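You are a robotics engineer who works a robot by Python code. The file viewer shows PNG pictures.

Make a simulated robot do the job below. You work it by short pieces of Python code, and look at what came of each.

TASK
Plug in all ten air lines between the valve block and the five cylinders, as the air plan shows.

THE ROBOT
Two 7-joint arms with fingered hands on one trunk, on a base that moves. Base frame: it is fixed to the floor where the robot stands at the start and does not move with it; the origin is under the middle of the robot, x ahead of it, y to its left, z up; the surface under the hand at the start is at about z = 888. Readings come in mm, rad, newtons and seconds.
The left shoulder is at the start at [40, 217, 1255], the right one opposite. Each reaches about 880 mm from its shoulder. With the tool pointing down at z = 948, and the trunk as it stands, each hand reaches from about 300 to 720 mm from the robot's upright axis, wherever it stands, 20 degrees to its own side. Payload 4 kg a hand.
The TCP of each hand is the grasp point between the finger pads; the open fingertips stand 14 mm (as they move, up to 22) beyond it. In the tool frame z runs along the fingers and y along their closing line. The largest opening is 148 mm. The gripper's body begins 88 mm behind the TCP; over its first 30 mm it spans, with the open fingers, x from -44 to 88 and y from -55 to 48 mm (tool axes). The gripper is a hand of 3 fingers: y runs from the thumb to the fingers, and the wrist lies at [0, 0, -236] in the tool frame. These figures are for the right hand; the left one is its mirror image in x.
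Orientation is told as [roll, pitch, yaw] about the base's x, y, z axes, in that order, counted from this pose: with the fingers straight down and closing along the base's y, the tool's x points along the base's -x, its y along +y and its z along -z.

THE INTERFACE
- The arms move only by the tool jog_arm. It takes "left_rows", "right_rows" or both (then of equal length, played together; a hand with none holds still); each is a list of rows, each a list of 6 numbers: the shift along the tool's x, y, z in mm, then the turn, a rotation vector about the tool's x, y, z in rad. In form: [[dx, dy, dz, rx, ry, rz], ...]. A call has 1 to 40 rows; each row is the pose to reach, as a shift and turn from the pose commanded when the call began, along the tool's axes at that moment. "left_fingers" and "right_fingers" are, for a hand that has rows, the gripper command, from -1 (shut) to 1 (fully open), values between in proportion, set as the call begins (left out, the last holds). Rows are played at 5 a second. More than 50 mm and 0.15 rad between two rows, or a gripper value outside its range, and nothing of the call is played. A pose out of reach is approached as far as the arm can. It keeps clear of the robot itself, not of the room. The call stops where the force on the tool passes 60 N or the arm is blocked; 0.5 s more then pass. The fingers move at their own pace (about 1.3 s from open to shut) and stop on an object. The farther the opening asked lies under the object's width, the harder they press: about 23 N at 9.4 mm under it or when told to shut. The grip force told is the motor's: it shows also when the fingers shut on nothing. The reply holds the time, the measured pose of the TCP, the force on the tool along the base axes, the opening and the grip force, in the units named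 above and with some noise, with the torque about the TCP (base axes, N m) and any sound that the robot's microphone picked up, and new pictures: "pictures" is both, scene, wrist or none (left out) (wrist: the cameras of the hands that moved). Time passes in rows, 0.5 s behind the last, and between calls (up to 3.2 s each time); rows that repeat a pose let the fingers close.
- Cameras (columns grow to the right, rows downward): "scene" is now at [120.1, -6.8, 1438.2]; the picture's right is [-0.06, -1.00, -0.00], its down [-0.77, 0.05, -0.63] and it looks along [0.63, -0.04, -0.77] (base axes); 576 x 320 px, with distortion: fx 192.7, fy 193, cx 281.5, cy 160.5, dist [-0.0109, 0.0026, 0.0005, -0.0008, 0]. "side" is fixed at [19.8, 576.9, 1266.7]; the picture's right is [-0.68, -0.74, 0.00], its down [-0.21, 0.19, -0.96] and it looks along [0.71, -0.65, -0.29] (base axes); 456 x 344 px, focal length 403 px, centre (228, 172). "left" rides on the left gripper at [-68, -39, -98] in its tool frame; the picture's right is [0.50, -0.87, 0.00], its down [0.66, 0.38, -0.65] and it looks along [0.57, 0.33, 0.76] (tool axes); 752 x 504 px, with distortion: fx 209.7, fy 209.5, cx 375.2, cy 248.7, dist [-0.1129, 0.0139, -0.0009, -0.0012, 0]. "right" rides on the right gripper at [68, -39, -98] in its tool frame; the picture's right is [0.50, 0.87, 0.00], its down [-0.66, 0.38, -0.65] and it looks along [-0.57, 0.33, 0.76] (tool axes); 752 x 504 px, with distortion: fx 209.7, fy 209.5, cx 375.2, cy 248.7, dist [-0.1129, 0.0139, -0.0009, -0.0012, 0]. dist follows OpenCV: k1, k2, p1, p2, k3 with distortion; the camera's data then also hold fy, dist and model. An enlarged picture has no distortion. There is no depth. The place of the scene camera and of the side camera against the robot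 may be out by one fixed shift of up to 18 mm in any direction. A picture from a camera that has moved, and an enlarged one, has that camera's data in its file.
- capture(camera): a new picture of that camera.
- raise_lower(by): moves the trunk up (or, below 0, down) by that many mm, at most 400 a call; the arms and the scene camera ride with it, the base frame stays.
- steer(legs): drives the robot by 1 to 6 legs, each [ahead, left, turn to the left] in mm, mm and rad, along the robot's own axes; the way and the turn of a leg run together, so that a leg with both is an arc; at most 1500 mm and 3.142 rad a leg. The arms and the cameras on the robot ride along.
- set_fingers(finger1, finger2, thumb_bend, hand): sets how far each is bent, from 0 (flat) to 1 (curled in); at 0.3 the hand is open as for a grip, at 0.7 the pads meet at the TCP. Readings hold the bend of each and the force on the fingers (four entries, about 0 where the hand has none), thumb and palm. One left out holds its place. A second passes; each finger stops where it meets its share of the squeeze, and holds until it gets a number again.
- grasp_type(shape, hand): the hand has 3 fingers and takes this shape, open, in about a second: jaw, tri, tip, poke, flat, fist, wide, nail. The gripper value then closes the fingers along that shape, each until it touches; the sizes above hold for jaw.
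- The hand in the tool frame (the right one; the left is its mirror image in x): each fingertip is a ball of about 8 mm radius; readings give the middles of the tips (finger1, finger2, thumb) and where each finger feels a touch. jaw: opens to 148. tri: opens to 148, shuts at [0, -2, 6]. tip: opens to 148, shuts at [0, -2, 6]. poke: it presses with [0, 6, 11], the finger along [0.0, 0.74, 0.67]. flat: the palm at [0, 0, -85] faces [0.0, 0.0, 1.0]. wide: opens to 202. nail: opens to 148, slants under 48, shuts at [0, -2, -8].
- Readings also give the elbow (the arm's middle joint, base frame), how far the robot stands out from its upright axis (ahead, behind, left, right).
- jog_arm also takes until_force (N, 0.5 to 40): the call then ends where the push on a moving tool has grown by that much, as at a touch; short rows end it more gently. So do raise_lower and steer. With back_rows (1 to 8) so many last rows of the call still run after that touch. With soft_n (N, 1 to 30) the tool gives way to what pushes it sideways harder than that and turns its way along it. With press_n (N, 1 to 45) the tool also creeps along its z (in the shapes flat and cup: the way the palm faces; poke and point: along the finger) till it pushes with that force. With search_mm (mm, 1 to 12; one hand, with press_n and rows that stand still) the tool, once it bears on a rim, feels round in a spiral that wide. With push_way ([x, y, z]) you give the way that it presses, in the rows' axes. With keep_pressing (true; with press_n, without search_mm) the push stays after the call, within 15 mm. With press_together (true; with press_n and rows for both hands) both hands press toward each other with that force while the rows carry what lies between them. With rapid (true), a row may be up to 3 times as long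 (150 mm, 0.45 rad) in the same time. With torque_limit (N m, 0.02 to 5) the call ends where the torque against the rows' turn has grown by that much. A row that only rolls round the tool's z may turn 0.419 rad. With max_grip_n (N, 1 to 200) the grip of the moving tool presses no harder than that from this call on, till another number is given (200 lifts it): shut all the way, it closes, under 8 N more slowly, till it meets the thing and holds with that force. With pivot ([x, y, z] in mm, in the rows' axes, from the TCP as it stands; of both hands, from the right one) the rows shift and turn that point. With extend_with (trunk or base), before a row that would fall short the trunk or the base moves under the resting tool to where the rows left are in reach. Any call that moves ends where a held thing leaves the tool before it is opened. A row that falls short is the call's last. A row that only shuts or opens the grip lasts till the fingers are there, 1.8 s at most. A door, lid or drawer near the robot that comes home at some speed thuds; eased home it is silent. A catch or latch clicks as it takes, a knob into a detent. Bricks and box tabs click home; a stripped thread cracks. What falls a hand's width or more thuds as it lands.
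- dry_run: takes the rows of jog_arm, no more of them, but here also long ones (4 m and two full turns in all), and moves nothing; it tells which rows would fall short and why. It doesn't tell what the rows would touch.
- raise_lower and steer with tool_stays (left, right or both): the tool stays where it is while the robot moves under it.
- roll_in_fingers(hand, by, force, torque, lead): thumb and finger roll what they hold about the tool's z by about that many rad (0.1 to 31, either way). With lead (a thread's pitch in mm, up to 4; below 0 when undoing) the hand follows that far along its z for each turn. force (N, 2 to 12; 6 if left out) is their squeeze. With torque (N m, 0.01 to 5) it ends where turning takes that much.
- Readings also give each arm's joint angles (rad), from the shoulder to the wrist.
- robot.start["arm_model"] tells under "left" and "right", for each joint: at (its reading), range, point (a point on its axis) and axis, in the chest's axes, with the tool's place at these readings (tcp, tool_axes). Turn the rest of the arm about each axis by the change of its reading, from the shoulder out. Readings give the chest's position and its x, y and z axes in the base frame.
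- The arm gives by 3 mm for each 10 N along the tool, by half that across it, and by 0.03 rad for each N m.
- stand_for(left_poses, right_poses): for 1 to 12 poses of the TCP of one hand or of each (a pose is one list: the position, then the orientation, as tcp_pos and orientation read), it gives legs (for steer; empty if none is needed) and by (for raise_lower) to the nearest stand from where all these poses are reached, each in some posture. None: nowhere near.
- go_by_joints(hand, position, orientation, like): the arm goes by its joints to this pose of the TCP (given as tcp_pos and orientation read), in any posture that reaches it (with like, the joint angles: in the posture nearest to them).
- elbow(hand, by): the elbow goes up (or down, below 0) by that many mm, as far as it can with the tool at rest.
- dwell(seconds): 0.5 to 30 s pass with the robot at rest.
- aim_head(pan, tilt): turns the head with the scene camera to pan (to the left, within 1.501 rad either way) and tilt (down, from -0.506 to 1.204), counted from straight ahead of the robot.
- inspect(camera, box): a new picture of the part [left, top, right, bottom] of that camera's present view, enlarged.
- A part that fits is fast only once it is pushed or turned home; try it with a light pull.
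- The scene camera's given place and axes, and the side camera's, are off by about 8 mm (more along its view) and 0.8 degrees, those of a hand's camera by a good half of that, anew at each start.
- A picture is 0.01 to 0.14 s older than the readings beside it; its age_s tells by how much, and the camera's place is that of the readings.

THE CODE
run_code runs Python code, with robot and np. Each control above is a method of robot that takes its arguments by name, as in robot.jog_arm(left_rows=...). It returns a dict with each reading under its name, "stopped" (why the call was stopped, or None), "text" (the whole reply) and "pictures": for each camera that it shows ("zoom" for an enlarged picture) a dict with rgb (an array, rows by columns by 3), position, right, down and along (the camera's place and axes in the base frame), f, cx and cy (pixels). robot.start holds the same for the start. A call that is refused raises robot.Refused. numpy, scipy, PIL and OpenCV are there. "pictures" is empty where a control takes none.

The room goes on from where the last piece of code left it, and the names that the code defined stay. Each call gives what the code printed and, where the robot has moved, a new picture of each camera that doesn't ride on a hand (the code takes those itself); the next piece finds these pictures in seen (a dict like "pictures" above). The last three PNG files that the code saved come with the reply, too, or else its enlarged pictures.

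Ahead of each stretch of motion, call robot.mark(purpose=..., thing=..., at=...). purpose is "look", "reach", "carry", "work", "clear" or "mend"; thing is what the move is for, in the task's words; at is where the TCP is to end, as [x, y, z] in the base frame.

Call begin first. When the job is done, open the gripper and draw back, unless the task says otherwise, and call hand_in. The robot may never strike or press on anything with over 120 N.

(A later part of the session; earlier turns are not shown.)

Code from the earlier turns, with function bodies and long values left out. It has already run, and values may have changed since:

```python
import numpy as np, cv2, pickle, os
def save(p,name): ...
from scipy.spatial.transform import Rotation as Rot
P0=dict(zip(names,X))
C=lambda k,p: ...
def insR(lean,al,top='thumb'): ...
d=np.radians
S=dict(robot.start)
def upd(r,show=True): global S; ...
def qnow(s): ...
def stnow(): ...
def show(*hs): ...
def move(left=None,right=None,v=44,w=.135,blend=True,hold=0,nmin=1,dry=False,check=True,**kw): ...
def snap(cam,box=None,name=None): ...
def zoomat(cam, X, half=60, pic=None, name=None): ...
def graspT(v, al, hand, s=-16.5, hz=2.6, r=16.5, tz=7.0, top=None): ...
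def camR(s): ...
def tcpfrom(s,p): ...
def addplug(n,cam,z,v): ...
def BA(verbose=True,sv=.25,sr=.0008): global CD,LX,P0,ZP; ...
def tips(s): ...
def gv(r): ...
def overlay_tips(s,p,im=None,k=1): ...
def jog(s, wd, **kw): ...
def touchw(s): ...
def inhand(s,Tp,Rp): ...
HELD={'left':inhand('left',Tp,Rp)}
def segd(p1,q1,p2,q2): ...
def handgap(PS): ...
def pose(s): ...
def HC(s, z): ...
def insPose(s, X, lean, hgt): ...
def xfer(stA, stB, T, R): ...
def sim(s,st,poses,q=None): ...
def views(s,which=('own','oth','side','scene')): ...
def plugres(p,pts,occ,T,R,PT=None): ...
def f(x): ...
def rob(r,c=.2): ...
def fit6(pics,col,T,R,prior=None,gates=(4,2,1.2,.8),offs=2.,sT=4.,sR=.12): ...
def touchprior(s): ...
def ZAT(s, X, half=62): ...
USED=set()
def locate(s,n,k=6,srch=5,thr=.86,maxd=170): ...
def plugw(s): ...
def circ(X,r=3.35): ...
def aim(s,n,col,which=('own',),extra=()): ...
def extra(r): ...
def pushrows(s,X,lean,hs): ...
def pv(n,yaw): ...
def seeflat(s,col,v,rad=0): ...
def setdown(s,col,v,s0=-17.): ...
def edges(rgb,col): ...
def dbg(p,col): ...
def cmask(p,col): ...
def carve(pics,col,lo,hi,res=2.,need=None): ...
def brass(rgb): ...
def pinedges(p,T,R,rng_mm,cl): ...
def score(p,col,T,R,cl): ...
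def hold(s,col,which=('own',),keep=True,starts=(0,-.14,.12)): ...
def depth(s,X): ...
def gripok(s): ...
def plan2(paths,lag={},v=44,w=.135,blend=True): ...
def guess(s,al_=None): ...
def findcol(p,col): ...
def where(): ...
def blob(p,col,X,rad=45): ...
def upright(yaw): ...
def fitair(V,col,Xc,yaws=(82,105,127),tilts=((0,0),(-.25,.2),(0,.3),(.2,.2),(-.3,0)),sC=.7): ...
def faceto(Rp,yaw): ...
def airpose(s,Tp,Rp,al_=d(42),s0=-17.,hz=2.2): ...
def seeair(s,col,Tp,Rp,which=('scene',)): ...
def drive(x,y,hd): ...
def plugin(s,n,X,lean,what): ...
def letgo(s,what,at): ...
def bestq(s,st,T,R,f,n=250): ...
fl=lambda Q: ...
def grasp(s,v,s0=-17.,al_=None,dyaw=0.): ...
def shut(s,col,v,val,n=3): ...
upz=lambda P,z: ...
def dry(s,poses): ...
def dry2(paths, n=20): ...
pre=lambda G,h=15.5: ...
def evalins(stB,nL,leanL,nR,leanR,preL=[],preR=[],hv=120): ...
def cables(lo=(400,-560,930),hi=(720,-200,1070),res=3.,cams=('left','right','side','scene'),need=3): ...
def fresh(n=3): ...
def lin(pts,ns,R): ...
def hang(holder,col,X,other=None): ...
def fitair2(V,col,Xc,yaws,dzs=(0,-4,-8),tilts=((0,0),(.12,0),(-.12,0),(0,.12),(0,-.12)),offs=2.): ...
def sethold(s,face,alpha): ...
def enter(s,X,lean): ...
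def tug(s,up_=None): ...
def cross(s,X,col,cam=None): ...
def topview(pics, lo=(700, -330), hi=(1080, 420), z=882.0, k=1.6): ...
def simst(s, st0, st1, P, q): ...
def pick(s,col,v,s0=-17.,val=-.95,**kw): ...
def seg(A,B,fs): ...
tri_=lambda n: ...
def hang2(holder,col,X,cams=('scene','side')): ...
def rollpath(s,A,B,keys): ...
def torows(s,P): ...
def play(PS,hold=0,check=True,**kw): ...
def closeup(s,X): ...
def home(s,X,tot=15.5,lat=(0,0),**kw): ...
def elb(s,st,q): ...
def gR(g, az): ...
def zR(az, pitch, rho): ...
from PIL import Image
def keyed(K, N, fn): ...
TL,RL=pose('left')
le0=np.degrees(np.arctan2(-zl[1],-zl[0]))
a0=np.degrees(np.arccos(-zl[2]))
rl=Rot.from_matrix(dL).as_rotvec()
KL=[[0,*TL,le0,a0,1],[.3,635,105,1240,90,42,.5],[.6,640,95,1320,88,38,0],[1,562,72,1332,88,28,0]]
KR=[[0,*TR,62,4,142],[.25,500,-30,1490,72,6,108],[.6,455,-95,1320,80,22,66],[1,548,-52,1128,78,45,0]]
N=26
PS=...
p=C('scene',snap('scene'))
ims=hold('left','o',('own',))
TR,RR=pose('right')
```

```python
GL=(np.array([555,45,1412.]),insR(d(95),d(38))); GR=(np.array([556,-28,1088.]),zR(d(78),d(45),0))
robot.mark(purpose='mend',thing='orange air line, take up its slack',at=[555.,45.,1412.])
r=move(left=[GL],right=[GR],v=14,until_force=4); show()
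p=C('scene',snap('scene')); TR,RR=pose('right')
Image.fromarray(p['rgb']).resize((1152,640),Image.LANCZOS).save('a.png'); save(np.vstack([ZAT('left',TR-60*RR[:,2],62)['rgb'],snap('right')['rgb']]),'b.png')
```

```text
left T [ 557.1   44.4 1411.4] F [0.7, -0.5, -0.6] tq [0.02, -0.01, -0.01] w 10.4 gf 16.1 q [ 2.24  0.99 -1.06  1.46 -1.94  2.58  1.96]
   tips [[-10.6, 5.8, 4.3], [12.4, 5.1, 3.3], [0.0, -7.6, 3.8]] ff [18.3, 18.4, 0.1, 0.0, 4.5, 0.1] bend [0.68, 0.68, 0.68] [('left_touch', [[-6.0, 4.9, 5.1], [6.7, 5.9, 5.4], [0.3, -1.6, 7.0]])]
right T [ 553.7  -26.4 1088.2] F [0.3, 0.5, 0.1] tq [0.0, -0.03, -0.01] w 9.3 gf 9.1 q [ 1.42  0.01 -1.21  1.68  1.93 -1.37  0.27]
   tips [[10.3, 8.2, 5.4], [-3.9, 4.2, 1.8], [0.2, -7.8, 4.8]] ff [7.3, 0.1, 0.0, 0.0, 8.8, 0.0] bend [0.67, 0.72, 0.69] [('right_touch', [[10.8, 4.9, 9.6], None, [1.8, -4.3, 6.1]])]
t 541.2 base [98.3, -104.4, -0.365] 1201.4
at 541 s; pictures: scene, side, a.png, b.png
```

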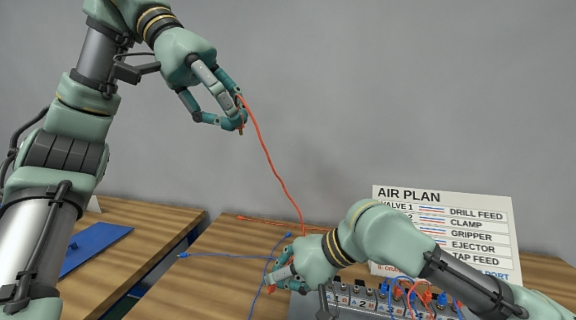

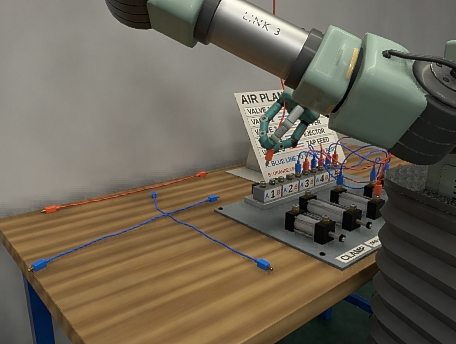

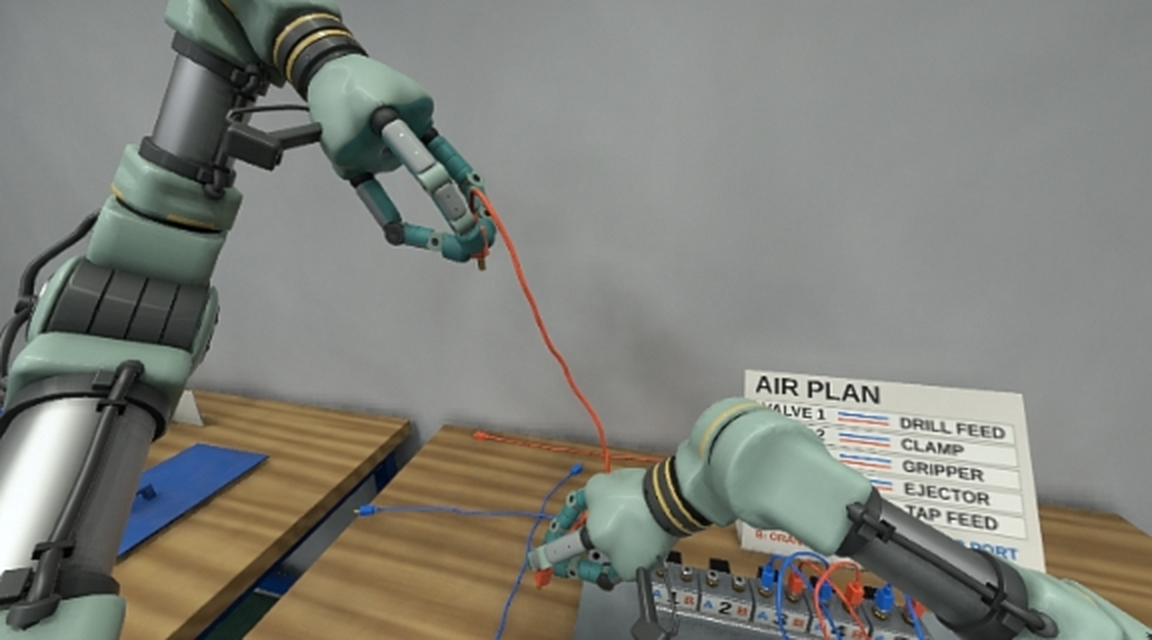

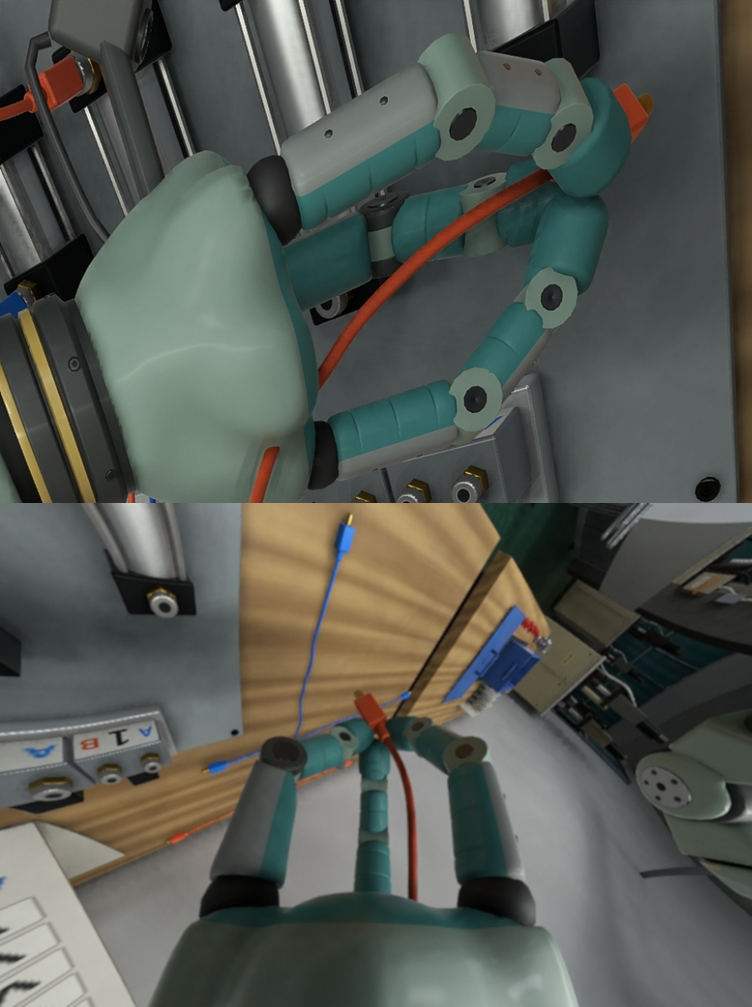

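```python
GR=(np.array([546,-148,1127.]),zR(d(80),d(37),0))
print(sim('right',stnow(),[pose('right'),GR]), elb('right',stnow(),sim('right',stnow(),[pose('right'),GR])[0]))
robot.mark(purpose='mend',thing='orange air line, free its cable from the palm',at=[546.,-148.,1127.])
r=move(right=[(np.array([550,-85,1122.]),zR(d(79),d(41),0)),GR],v=14,until_force=4); show()
p=C('scene',snap('scene')); TR,RR=pose('right')
Image.fromarray(p['rgb']).resize((1152,640),Image.LANCZOS).save('a.png'); 
z_=ZAT('left',TR-60*RR[:,2],62)
save(np.vstack([z_['rgb'] if z_ else snap('left')['rgb'],snap('right')['rgb']]),'b.png')
```

```text
(array([ 1.36,  0.31, -1.05,  1.75,  2.18, -1.4 ,  0.02]), np.float64(0.49), np.float64(0.0)) [ 354. -526. 1145.]
left T [ 556.9   44.6 1411.3] F [0.4, 0.2, -0.7] tq [0.0, 0.02, -0.02] w 10.5 gf 16.8 q [ 2.24  1.   -1.06  1.47 -1.94  2.58  1.96]
   tips [[-10.6, 5.8, 4.3], [12.4, 5.1, 3.3], [0.0, -7.6, 3.8]] ff [18.2, 18.3, 0.0, 0.1, 4.3, 0.1] bend [0.68, 0.68, 0.68] [('left_touch', [[-6.6, 5.1, 5.1], [6.7, 5.0, 5.4], [0.7, -1.4, 6.7]])]
right T [ 547.1 -147.1 1128.6] F [0.4, -0.2, 0.1] tq [0.03, 0.0, 0.0] w 9.4 gf 8.6 q [ 1.35  0.3  -1.03  1.78  2.17 -1.43  0.06]
   tips [[10.3, 8.2, 5.4], [-3.9, 4.2, 1.8], [0.2, -7.8, 4.8]] ff [7.2, 0.0, 0.0, 0.0, 8.9, 0.1] bend [0.67, 0.72, 0.69] [('right_touch', [[11.0, 5.3, 10.0], None, [2.3, -4.2, 5.9]])]
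t 547.6 base [98.3, -104.4, -0.365] 1202.5
at 548 s; pictures: scene, side, a.png, b.png
```

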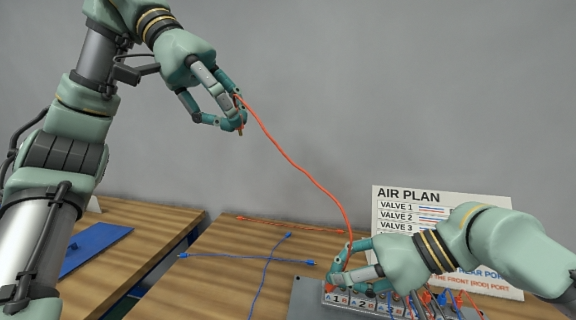

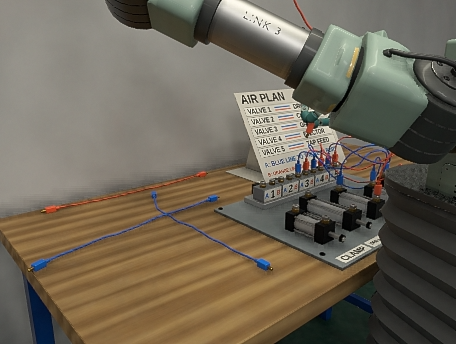

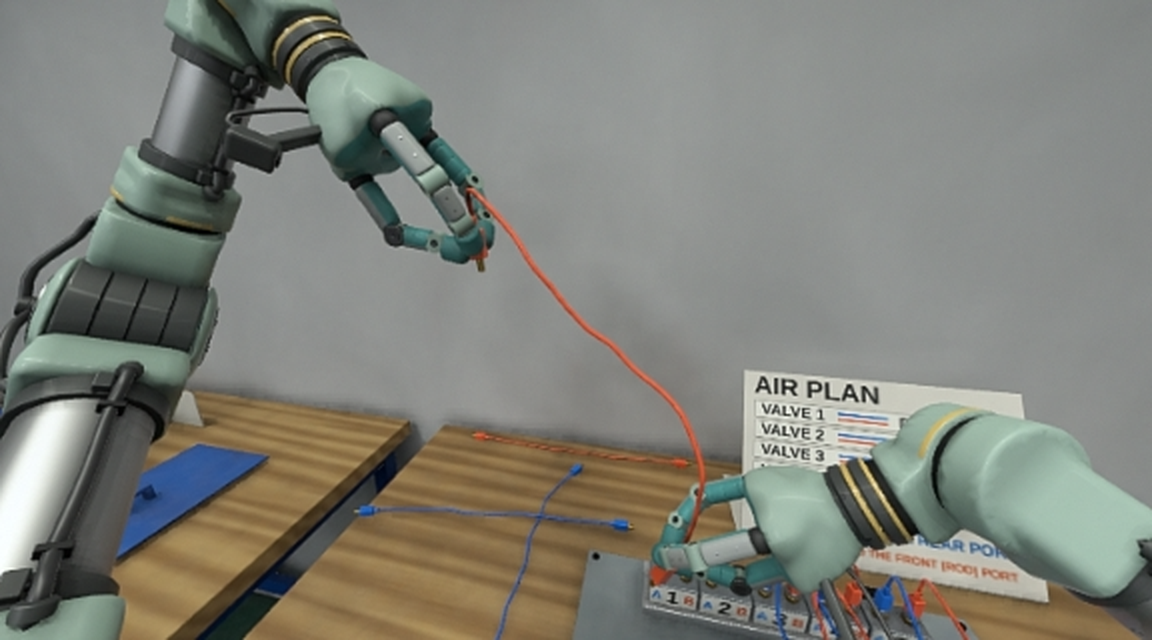

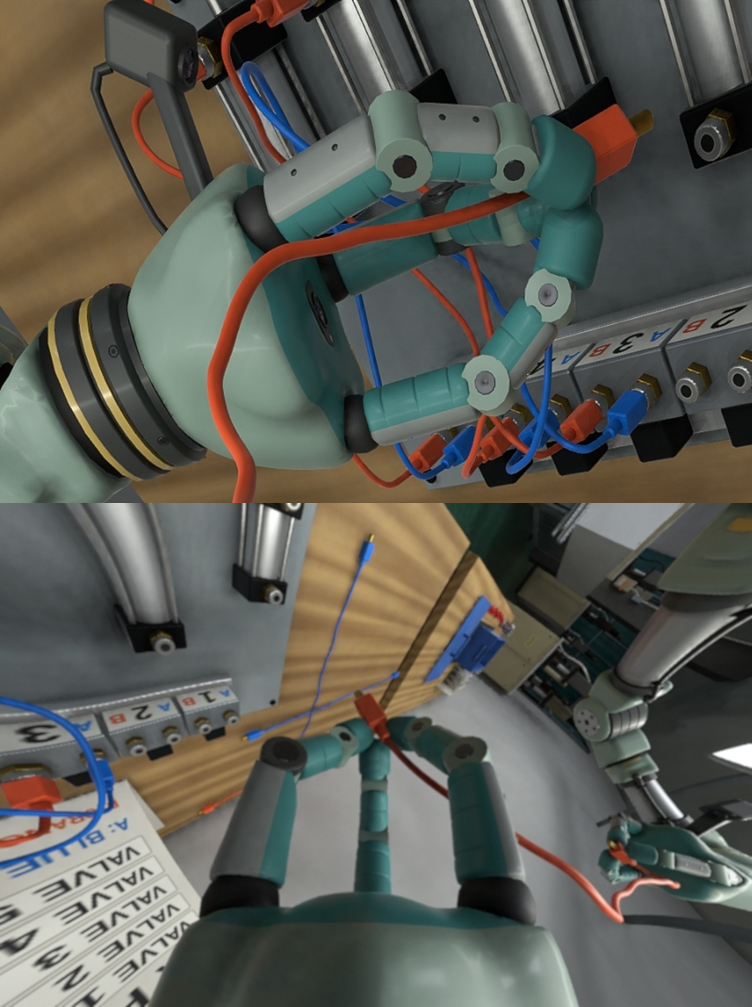

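```python
TR,RR=pose('right')
GR=(np.array([540,-75,1088.]),zR(d(80),d(46),0))
PS=plan2({'right':[GR]},lag={'right':3},v=22)
robot.mark(purpose='mend',thing='orange air line, let the plug hang for a new grip',at=[540.,-75.,1088.])
r=play(PS,hold=4,right_fingers=gv(26),max_grip_n=200); show()
p=C('scene',snap('scene')); TR,RR=pose('right')
Image.fromarray(p['rgb']).resize((1152,640),Image.LANCZOS).save('a.png'); 
save(np.vstack([snap('left')['rgb'],snap('right')['rgb']]),'b.png')
```

```text
left T [ 556.9   44.5 1411.3] F [0.2, 0.3, 0.0] tq [0.03, 0.0, -0.01] w 10.5 gf 17.1 q [ 2.24  1.   -1.06  1.47 -1.94  2.58  1.96]
   tips [[-10.6, 5.8, 4.3], [12.4, 5.1, 3.3], [0.0, -7.6, 3.8]] ff [18.3, 18.5, 0.0, 0.1, 4.4, 0.0] bend [0.68, 0.68, 0.68] [('left_touch', [[-6.4, 5.0, 5.5], [6.6, 5.1, 4.7], [-0.4, -2.1, 6.5]])]
right T [ 538.7  -75.4 1085.2] F [-0.5, 0.4, -0.1] tq [-0.01, 0.01, -0.02] w 35.1 gf 0.1 q [ 1.41  0.14 -1.18  1.77  2.01 -1.42  0.23]
   tips [[23.2, 12.2, 5.9], [-22.1, 12.3, 6.6], [-0.4, -25.6, 5.7]] ff [0.1, 0.0, 0.0, 0.0, 0.0, 0.1] bend [0.6, 0.6, 0.61] []
t 551.0 base [98.3, -104.4, -0.365] 1202.5
at 552 s; pictures: scene, side, a.png, b.png
```

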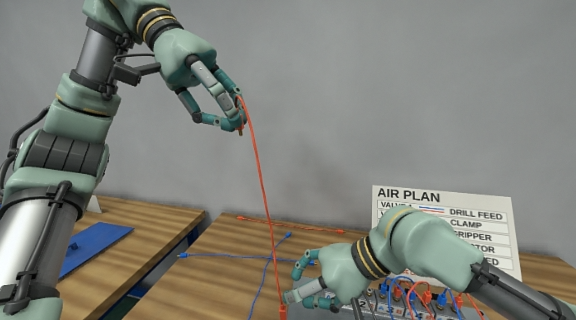

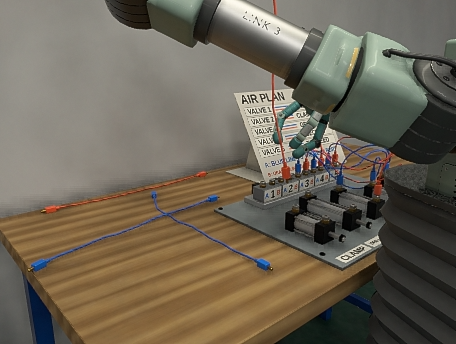

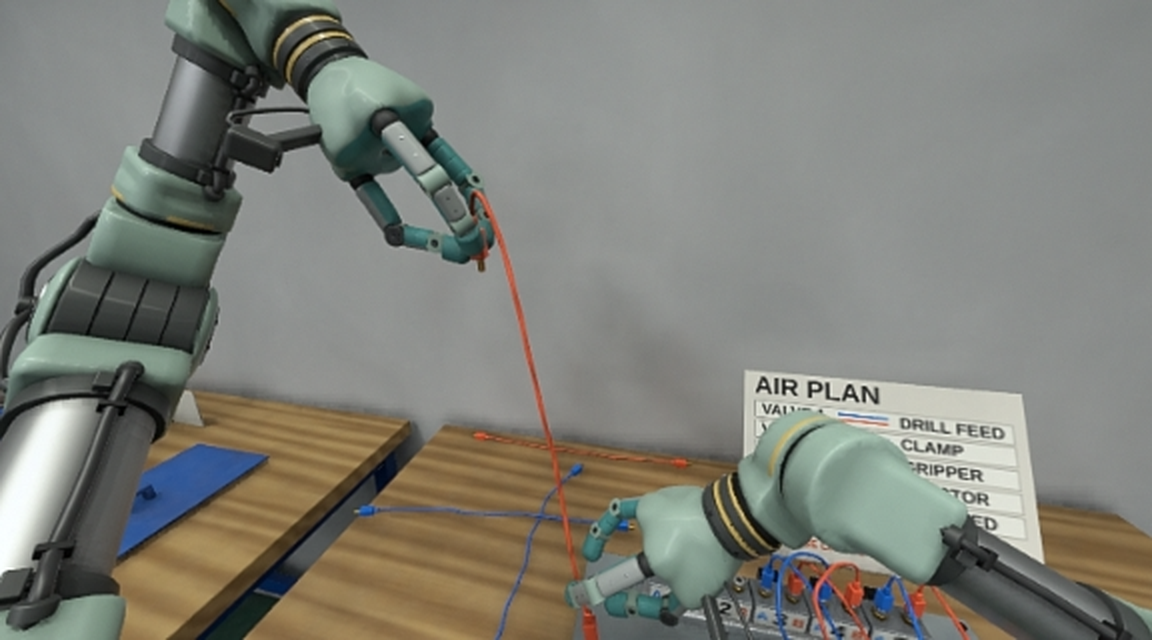

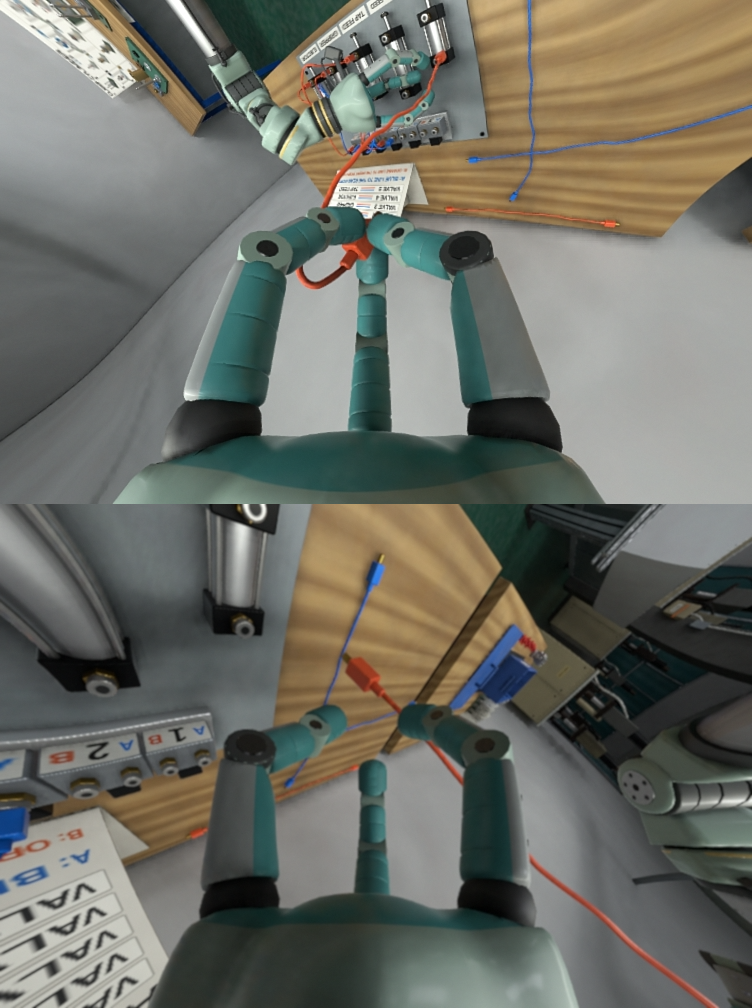

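```python
robot.mark(purpose='look',thing='hanging plug of the orange air line',at=[540.,-75.,1088.])
r=upd(robot.aim_head(pan=-0.065,tilt=0.88))
a=HC('right',snap('right')); b=C('side',snap('side')); c=C('scene',snap('scene'))
save(a,'a.png'); Image.fromarray(c['rgb']).resize((1152,640),Image.LANCZOS).save('b.png'); Image.fromarray(b['rgb']).resize((912,688),Image.LANCZOS).save('c.png')
```

```text
at 554 s; pictures: scene, side, a.png, b.png, c.png
```

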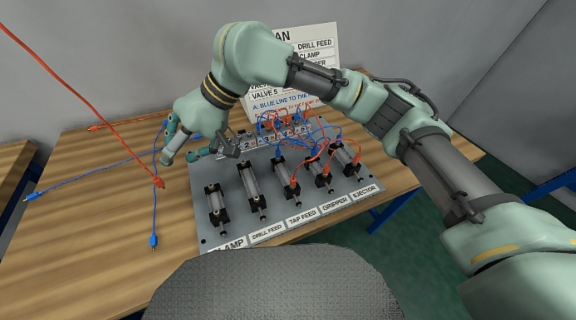

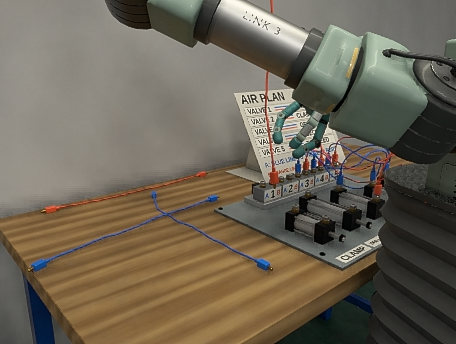

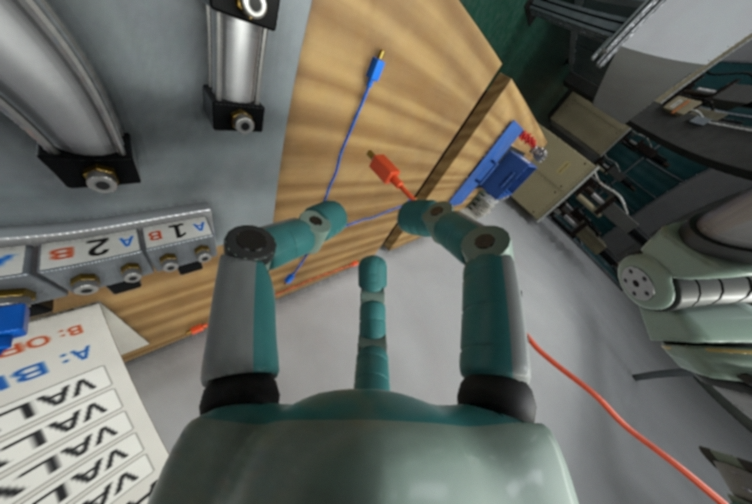

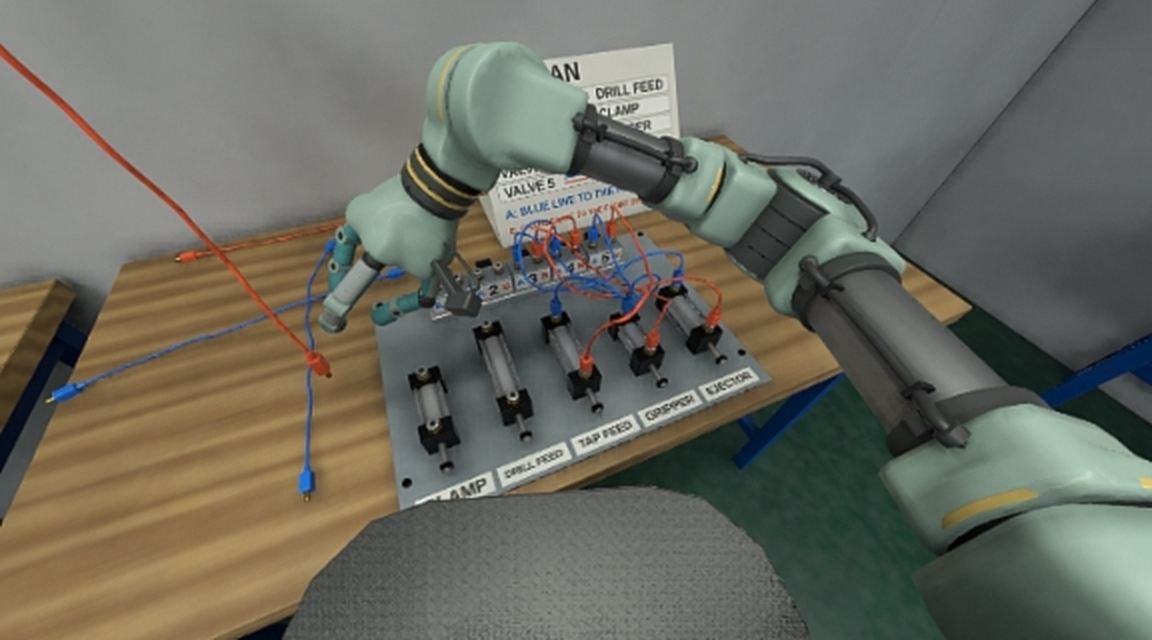

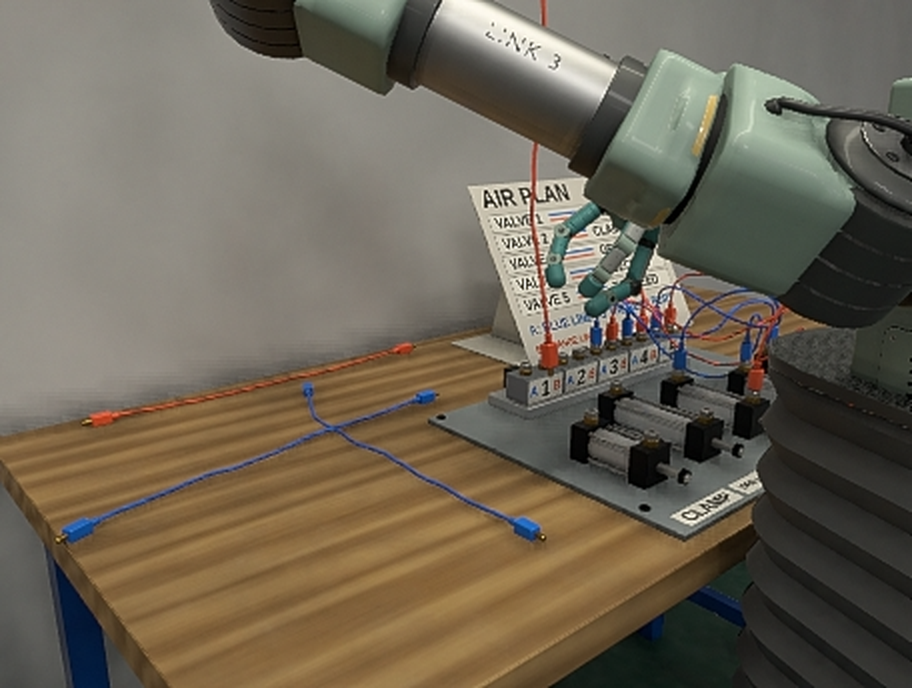

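```python
X=np.array([548,-15,1030.])
for k in range(4):
    Y,res,V=hang2('right','o',X); print(Y,res); X=Y
save(np.vstack([np.hstack([cv2.resize(v['rgb'],(456,320)) for v in V])]),'a.png')
```

```text
[ 532.85   -2.56 1022.27] [0.7088932951124401, 0.7088932951124586]
[ 532.57   -2.9  1021.84] [0.4686306789341405, 0.4686306789340837]
[ 531.77   -3.35 1024.89] [1.9923824860706913, 1.9923824860709503]
[ 532.37   -3.04 1021.9 ] [0.8469279035411096, 0.846927903540969]
at 556 s; pictures: a.png
```

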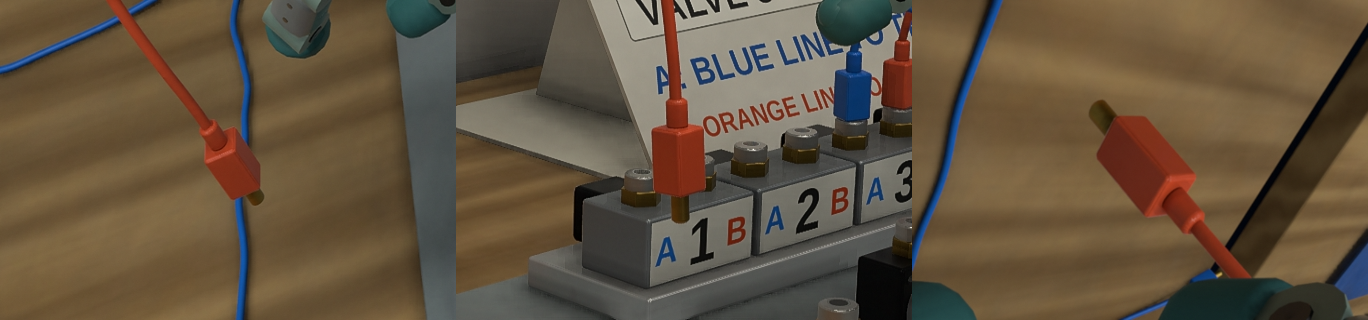

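```python
Y,res,V=hang2('right','o',X); print(Y,res)
_,Tp,Rp,ims=fitair2(V,'o',Y,(0,15,30,45,60,75))
Rp=faceto(Rp,d(-105)); print('lean',np.degrees(np.arctan2(Rp[1,2],Rp[0,2])))
save(np.hstack(ims),'a.png')
G=airpose('right',Tp,Rp,al_=d(44)); Gp=(G[0]-25*G[1][:,2],G[1])
q,m,w=sim('right',stnow(),[pose('right'),Gp,G]); print(G[0],q.round(2),m,w,elb('right',stnow(),q))
for nm,pt in (('cam',[68,-39,-98]),('thumb knuckle',[0,-62,-45]),('palm',[0,-55,-100]),('wrist',[0,0,-236])): print(nm,G[0]+G[1]@pt)
```

```text
[ 531.78   -3.33 1025.58] [2.0059901539548877, 2.0059901539547456]
46.6 [ 530.81   -3.53 1011.15] [-0.08 -0.01 -1.  ] u yaw -1 [ 1.48  0.32  1.81 -0.04  4.26  1.14]
47.3 [ 530.81   -3.53 1011.16] [-0.08 -0.01 -1.  ] u yaw 89 [ 1.48  0.32  1.81 -0.05  4.25  1.15]
47.5 [ 530.83   -3.53 1011.15] [-0.08 -0.01 -1.  ] u yaw -1 [ 1.48  0.31  1.82 -0.06  4.24  1.16]
lean -90.7507596082085
[ 531.91  -14.42 1027.06] [ 1.32 -0.04 -1.26  1.53  2.07 -1.43  0.  ] 0.36 0.0 [ 403. -406. 1122.]
cam [ 466.24 -109.22 1076.55]
thumb knuckle [ 530.08  -90.36 1017.13]
palm [ 533.11 -123.14 1061.74]
wrist [ 543.   -176.87 1197.89]
at 556 s; pictures: a.png
```

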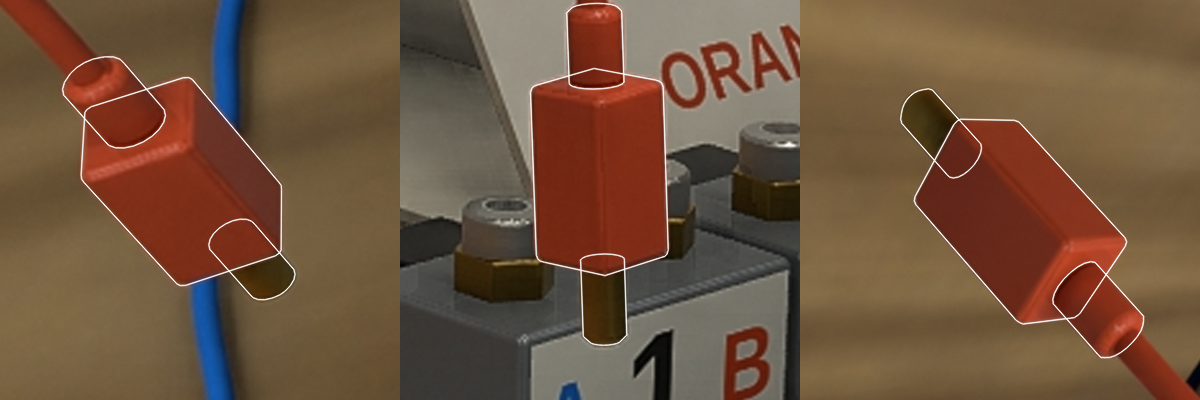

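```python
print(S['right_elbow'])
robot.mark(purpose='mend',thing='orange air line, hanging plug',at=[float(x) for x in G[0]])
r=upd(robot.elbow(hand='right',by=90)); print(S['right_elbow'],qnow('right'))
Tp=Tp+[0,2,0]
G=airpose('right',Tp,Rp,al_=d(44)); Gp=(G[0]-25*G[1][:,2],G[1])
r=move(right=[Gp],hold=2,v=30,right_fingers=gv(22)); show('right'); print(S['right_elbow'])
T2,R2,ims=seeair('right','o',Tp,Rp,('scene','side')); save(np.hstack(ims),'a.png')
```

```text
[389.1, -468.7, 1154.2]
[382.8, -485.7, 1238.8] [ 1.68  0.19 -1.51  1.77  2.12 -1.02  0.04]
right T [ 532.2  -27.7 1045.5] F [-0.2, 0.5, 0.2] tq [-0.04, -0.01, 0.0] w 27.8 gf 0.0 q [ 1.57  0.04 -1.5   1.59  2.24 -1.13 -0.14]
   tips [[19.1, 10.9, 6.3], [-18.7, 10.6, 6.1], [0.1, -21.7, 5.6]] ff [0.1, 0.0, 0.0, 0.0, 0.0, 0.0] bend [0.63, 0.63, 0.63] []
t 558.7 base [98.3, -104.4, -0.365] 1198.2
[405.4, -435.5, 1197.1]
air plug [ 530.69    5.23 1012.93] shift [-0.12  6.77  1.78] turn 2.3 rms 0.18 [ 0.03 -3.45 -1.57  0.32  0.08  0.28]
at 559 s; pictures: scene, side, a.png
```

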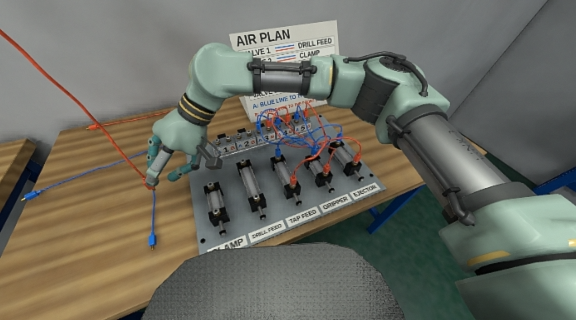

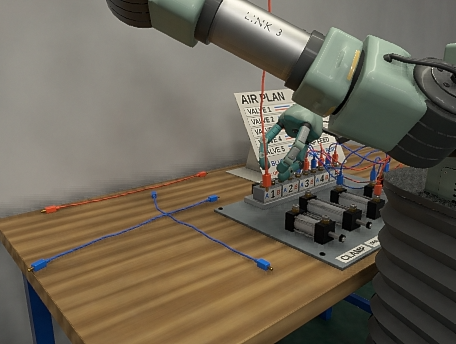

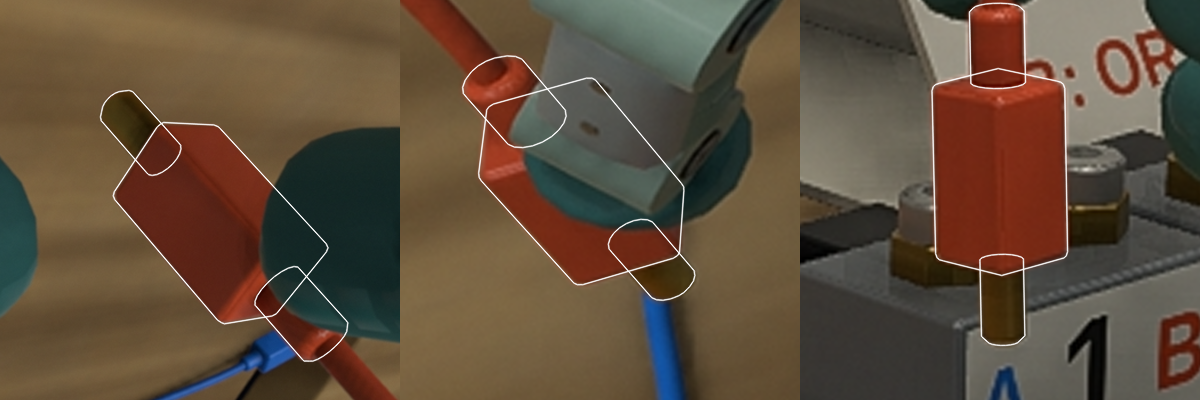

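```python
T3,R3,ims=seeair('right','o',T2,R2,('scene','side'))
if np.linalg.norm(T3-T2)<2.5:
    G=airpose('right',T3,R3,al_=d(44))
    r=move(right=[G],hold=1,v=20,right_fingers=gv(20))
    T2,R2,ims=seeair('right','o',T3,R3,('side',))
    tp=(tips('right')-T2)@R2; print(tp.round(1),'mid',((tp[0]+tp[1])/2).round(1))
else: T2,R2=T3,R3
save(np.hstack(ims),'a.png')
```

```text
air plug [ 530.81    5.51 1012.78] shift [ 0.11  0.28 -0.16] turn 0.2 rms 0.16 [ 0.17 -3.63 -1.57  0.12 -0.15  0.44]
air plug [ 532.      8.4  1012.75] shift [ 1.2   2.89 -0.03] turn 0.3 rms 0.09 [-0.29 -0.61  0.77]
[[-19.2 -17.3   3.3]
 [-19.1  16.8   3.6]
 [  2.4  -0.5  25.3]] mid [-19.1  -0.2   3.4]
at 560 s; pictures: scene, side, a.png
```

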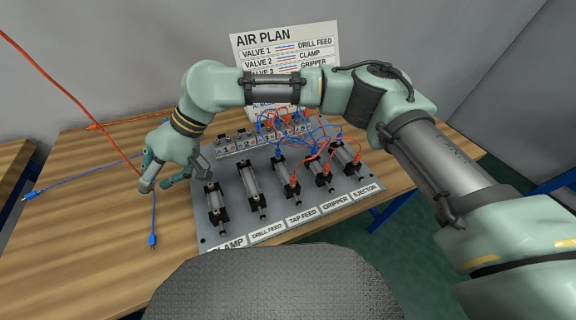

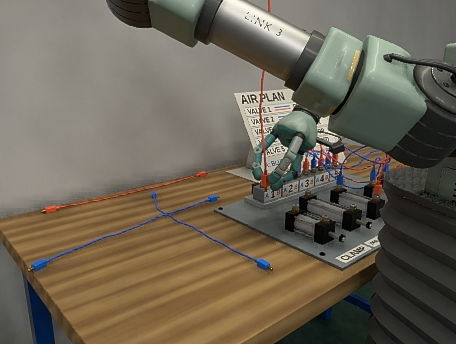

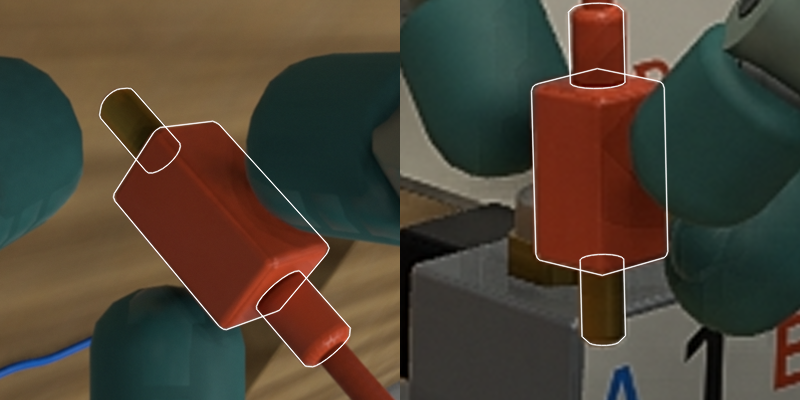

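```python
T3,R3,ims=seeair('right','o',T2,R2,('side',)); tp=(tips('right')-T3)@R3; mid=(tp[0]+tp[1])/2; print(mid.round(1))
dv=R3@(np.array([-18.3,0,1.2])-mid); print(dv)
r=jog('right',[dv]*4,right_fingers=-.95); print('ff',S['right_finger forces'],'bend',S['right_bend'],'w',S['right_grip_width'],'F',S['left_ft_force'],S['right_ft_force'])
HELD['right']=guess('right',d(38)); ims=hold('right','o',('own','side')); ims+=hold('left','o',('own',)); save(np.hstack(ims),'a.png')
print(S['left_finger forces'])
```

```text
air plug [ 532.02    8.44 1012.7 ] shift [ 0.02  0.04 -0.05] turn 0.2 rms 0.08 [-0.27 -0.62  0.84]
[-19.2  -0.2   3.5]
[ 0.26  2.28 -0.88]
ff [17.3, 17.9, 0.0, 0.0, 12.2, 0.0] bend [0.69, 0.69, 0.68] w 13.4 F [0.6, 0.2, -0.5] [0.2, -0.5, -0.7]
right scores [46.6, 46.0, 46.2] rms 0.14 alpha 36.3 face [-0.52 -3.36 19.72] change [0.18 0.34 0.71] 2.4 deg touches [[-17.2, -6.4, 3.0], [-16.8, 6.9, 4.4], [-12.3, -1.7, 7.1]]
left scores [23.6, 22.4, 23.6] rms 0.15 alpha 30.6 face [ 0.85 -1.92 17.89] change [-0.07 -0.02  0.09] 3.6 deg touches [[-15.4, 7.6, 0.1], [-14.8, -6.7, 0.6], [-9.5, 1.0, 5.8]]
[18.3, 18.4, 0.0, 0.0, 4.4, 0.0]
at 561 s; pictures: scene, side, a.png
```

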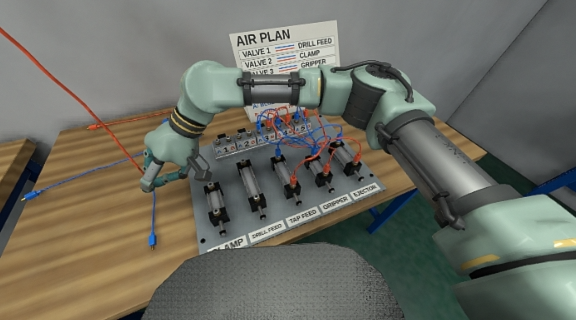

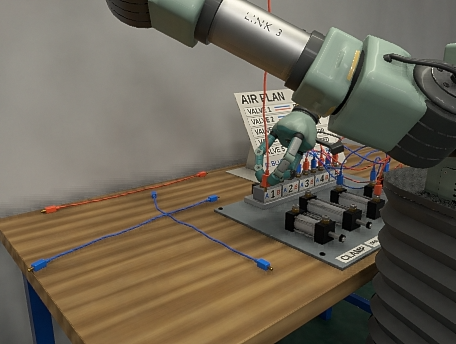

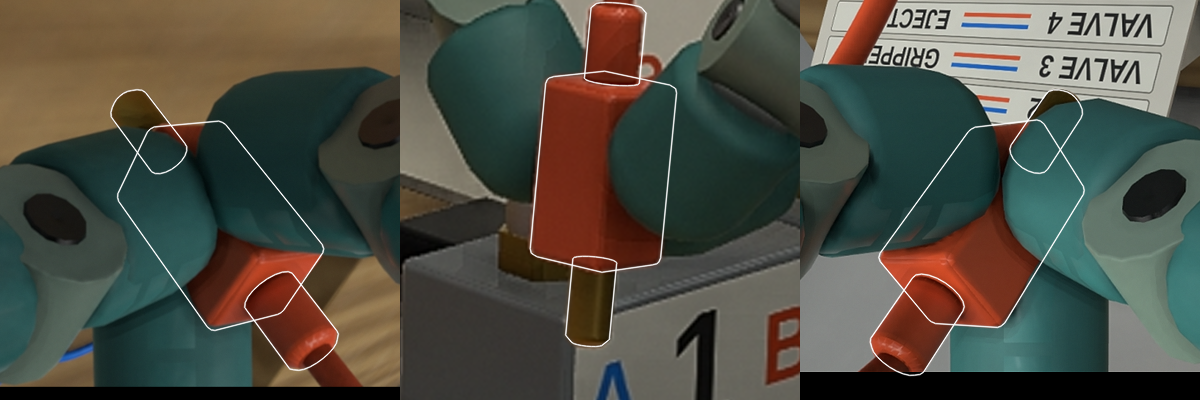

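```python
leR=d(-108)
HR=insPose('right',P0['clampF'],leR,20); HR1=(HR[0]+[12,25,50],HR[1])
GL=(np.array([612,112,1170.]),insR(d(62),d(36)))
PS=plan2({'left':[(np.array([590,100,1300.]),insR(d(80),d(38))),GL],'right':[HR1,HR]},lag={'right':2},v=36)
print(handgap(PS),[round(np.linalg.norm(a[0]-b[0])) for a,b in zip(PS['left'],PS['right'])])
for s in PS:
    q,m,w=sim(s,stnow(),[pose(s)]+PS[s]); print(s,q.round(1),m,w,elb(s,stnow(),q))
q,m,w=sim('left',stnow(),[pose('left')]+PS['left'])
for le in (40,48,56): 
    q2,m,w=sim('left',stnow(),[GL,insPose('left',P0['2B'],d(le),100),insPose('left',P0['2B'],d(le),0)],q); print(le,q2.round(1),m,w,elb('left',stnow(),q2))
```

```text
[299. 292. 289. 297. 309. 324. 335. 335. 329.] [375, 354, 333, 322, 319, 328, 336, 335, 329]
left [ 1.9  1.3 -1.5  1.5 -1.7  2.3  1.1] 0.34 0.0 [ 451.  355. 1250.]
right [ 1.7  0.3 -1.8  2.1  1.6 -0.9  0.7] 0.37 0.0 [ 368. -509. 1232.]
40 [ 1.5  0.2 -1.6  0.7 -1.6  1.9  1. ] 0.62 0.0 [ 569.    9. 1184.]
48 [ 1.5  0.3 -1.5  0.9 -1.6  1.8  1.2] 0.66 0.0 [ 574.   40. 1179.]
56 [ 1.5  0.4 -1.5  1.  -1.6  1.6  1.5] 0.67 0.0 [ 576.   65. 1174.]
at 561 s; pictures: none, as the robot has not moved
```

```python
robot.mark(purpose='carry',thing='orange air line to the clamp front port',at=[float(x) for x in HR[0]])
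r=play(PS,hold=3); show(); print(S['right_elbow'])
X,ims=aim('right','clampF','o',extra=('side',)); save(np.hstack(ims),'a.png')
save(np.vstack([snap('left')['rgb'],snap('right')['rgb']]),'b.png')
```

```text
left T [ 609.   113.7 1172.2] F [-0.3, -0.6, -0.3] tq [0.04, 0.01, 0.01] w 10.5 gf 16.2 q [ 1.79  1.28 -1.31  1.54 -1.76  2.37  1.09]
   tips [[-10.6, 5.8, 4.3], [12.4, 5.1, 3.3], [0.0, -7.6, 3.8]] ff [18.0, 18.2, 0.0, 0.0, 3.9, 0.1] bend [0.68, 0.68, 0.68] [('left_touch', [[-5.9, 5.3, 4.9], [7.5, 5.7, 5.0], [-0.2, -2.1, 7.2]])]
right T [ 456.8 -109.6  981.8] F [-0.4, -0.5, 0.0] tq [0.03, 0.01, -0.01] w 12.2 gf 20.6 q [ 1.67  0.27 -1.79  2.18  1.53 -0.88  0.68]
   tips [[11.3, 3.4, 4.3], [-10.7, 4.4, 4.3], [0.3, -5.3, 2.9]] ff [19.4, 19.6, 0.0, 0.0, 6.9, 0.0] bend [0.69, 0.69, 0.68] [('right_touch', [[5.2, 3.7, 4.3], [-6.9, 4.5, 3.8], [-0.2, -1.0, 5.0]])]
t 564.3 base [98.3, -104.4, -0.365] 1201.1
[369.3, -514.5, 1233.6]
right scores [16.0, 15.6, 15.8] rms 0.19 alpha 35.8 face [-0.48 -2.88 20.05] change [0.03 0.48 0.33] 0.6 deg touches [[-16.8, -5.7, 2.9], [-17.3, 6.3, 4.6], [-13.3, -1.1, 7.2]]
port clampF seen ['clampF', 'drillF'] offset [-0.99  0.69 -0.01] res 0.1
tip - port [ 0.61 -1.79  9.68] tilt 0.6
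at 564 s; pictures: scene, side, a.png, b.png
```

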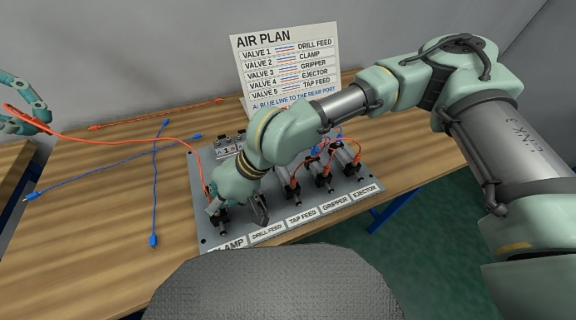

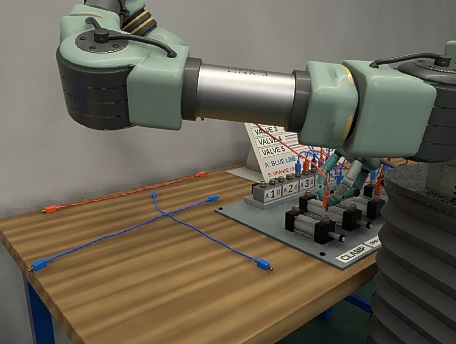

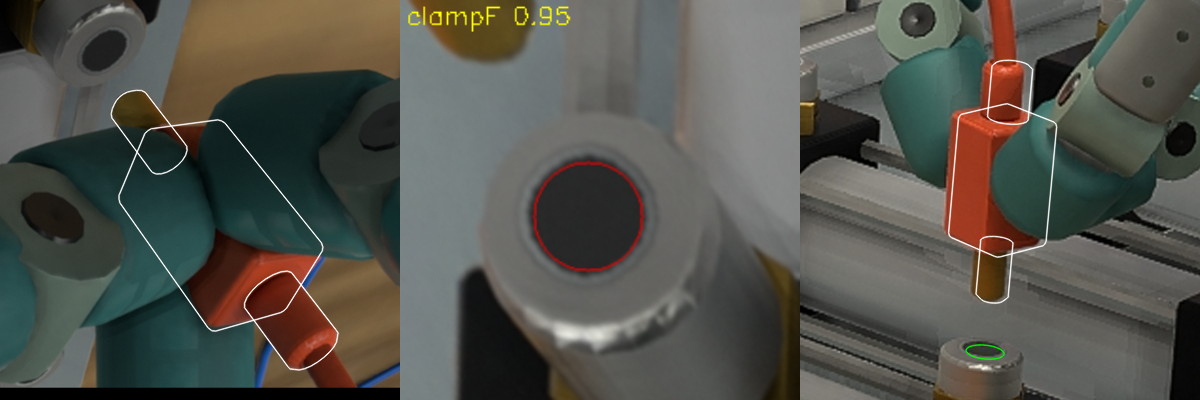

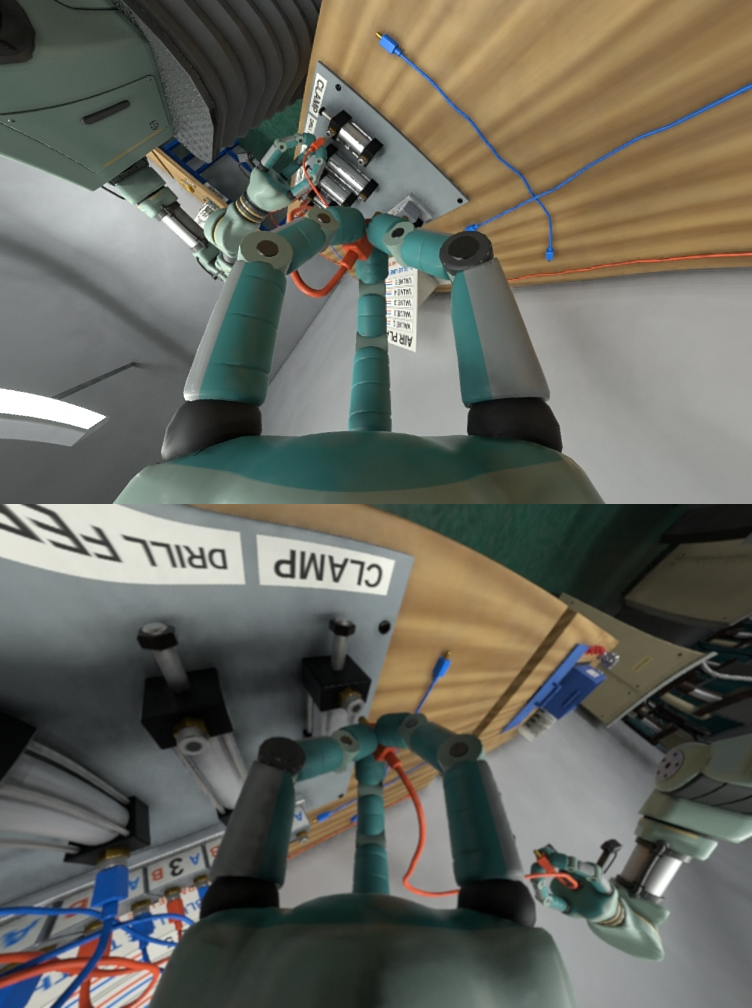

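```python
USED.discard('clampF'); USED.discard('2B')
ok=plugin('right','clampF',X,leR,'orange air line into the clamp front port'); print(ok)
save(np.hstack([closeup('right',X)]),'a.png'); save(snap('right'),'b.png')
```

```text
entered [ 1.46  0.62 -5.05] F [-1.6, -1.4, 3.8] ff [22.1, 22.0, 0.1, 0.0, 7.2, 0.0]
heard snap
home [ -0.05  -0.52 -16.25] F [-2.9, -5.9, 16.9] ff [18.6, 19.6, 0.1, 0.0, 15.7, 0.0]
pull [-0.3, -1.0, -3.8] None
True
at 569 s; pictures: scene, side, a.png, b.png
```

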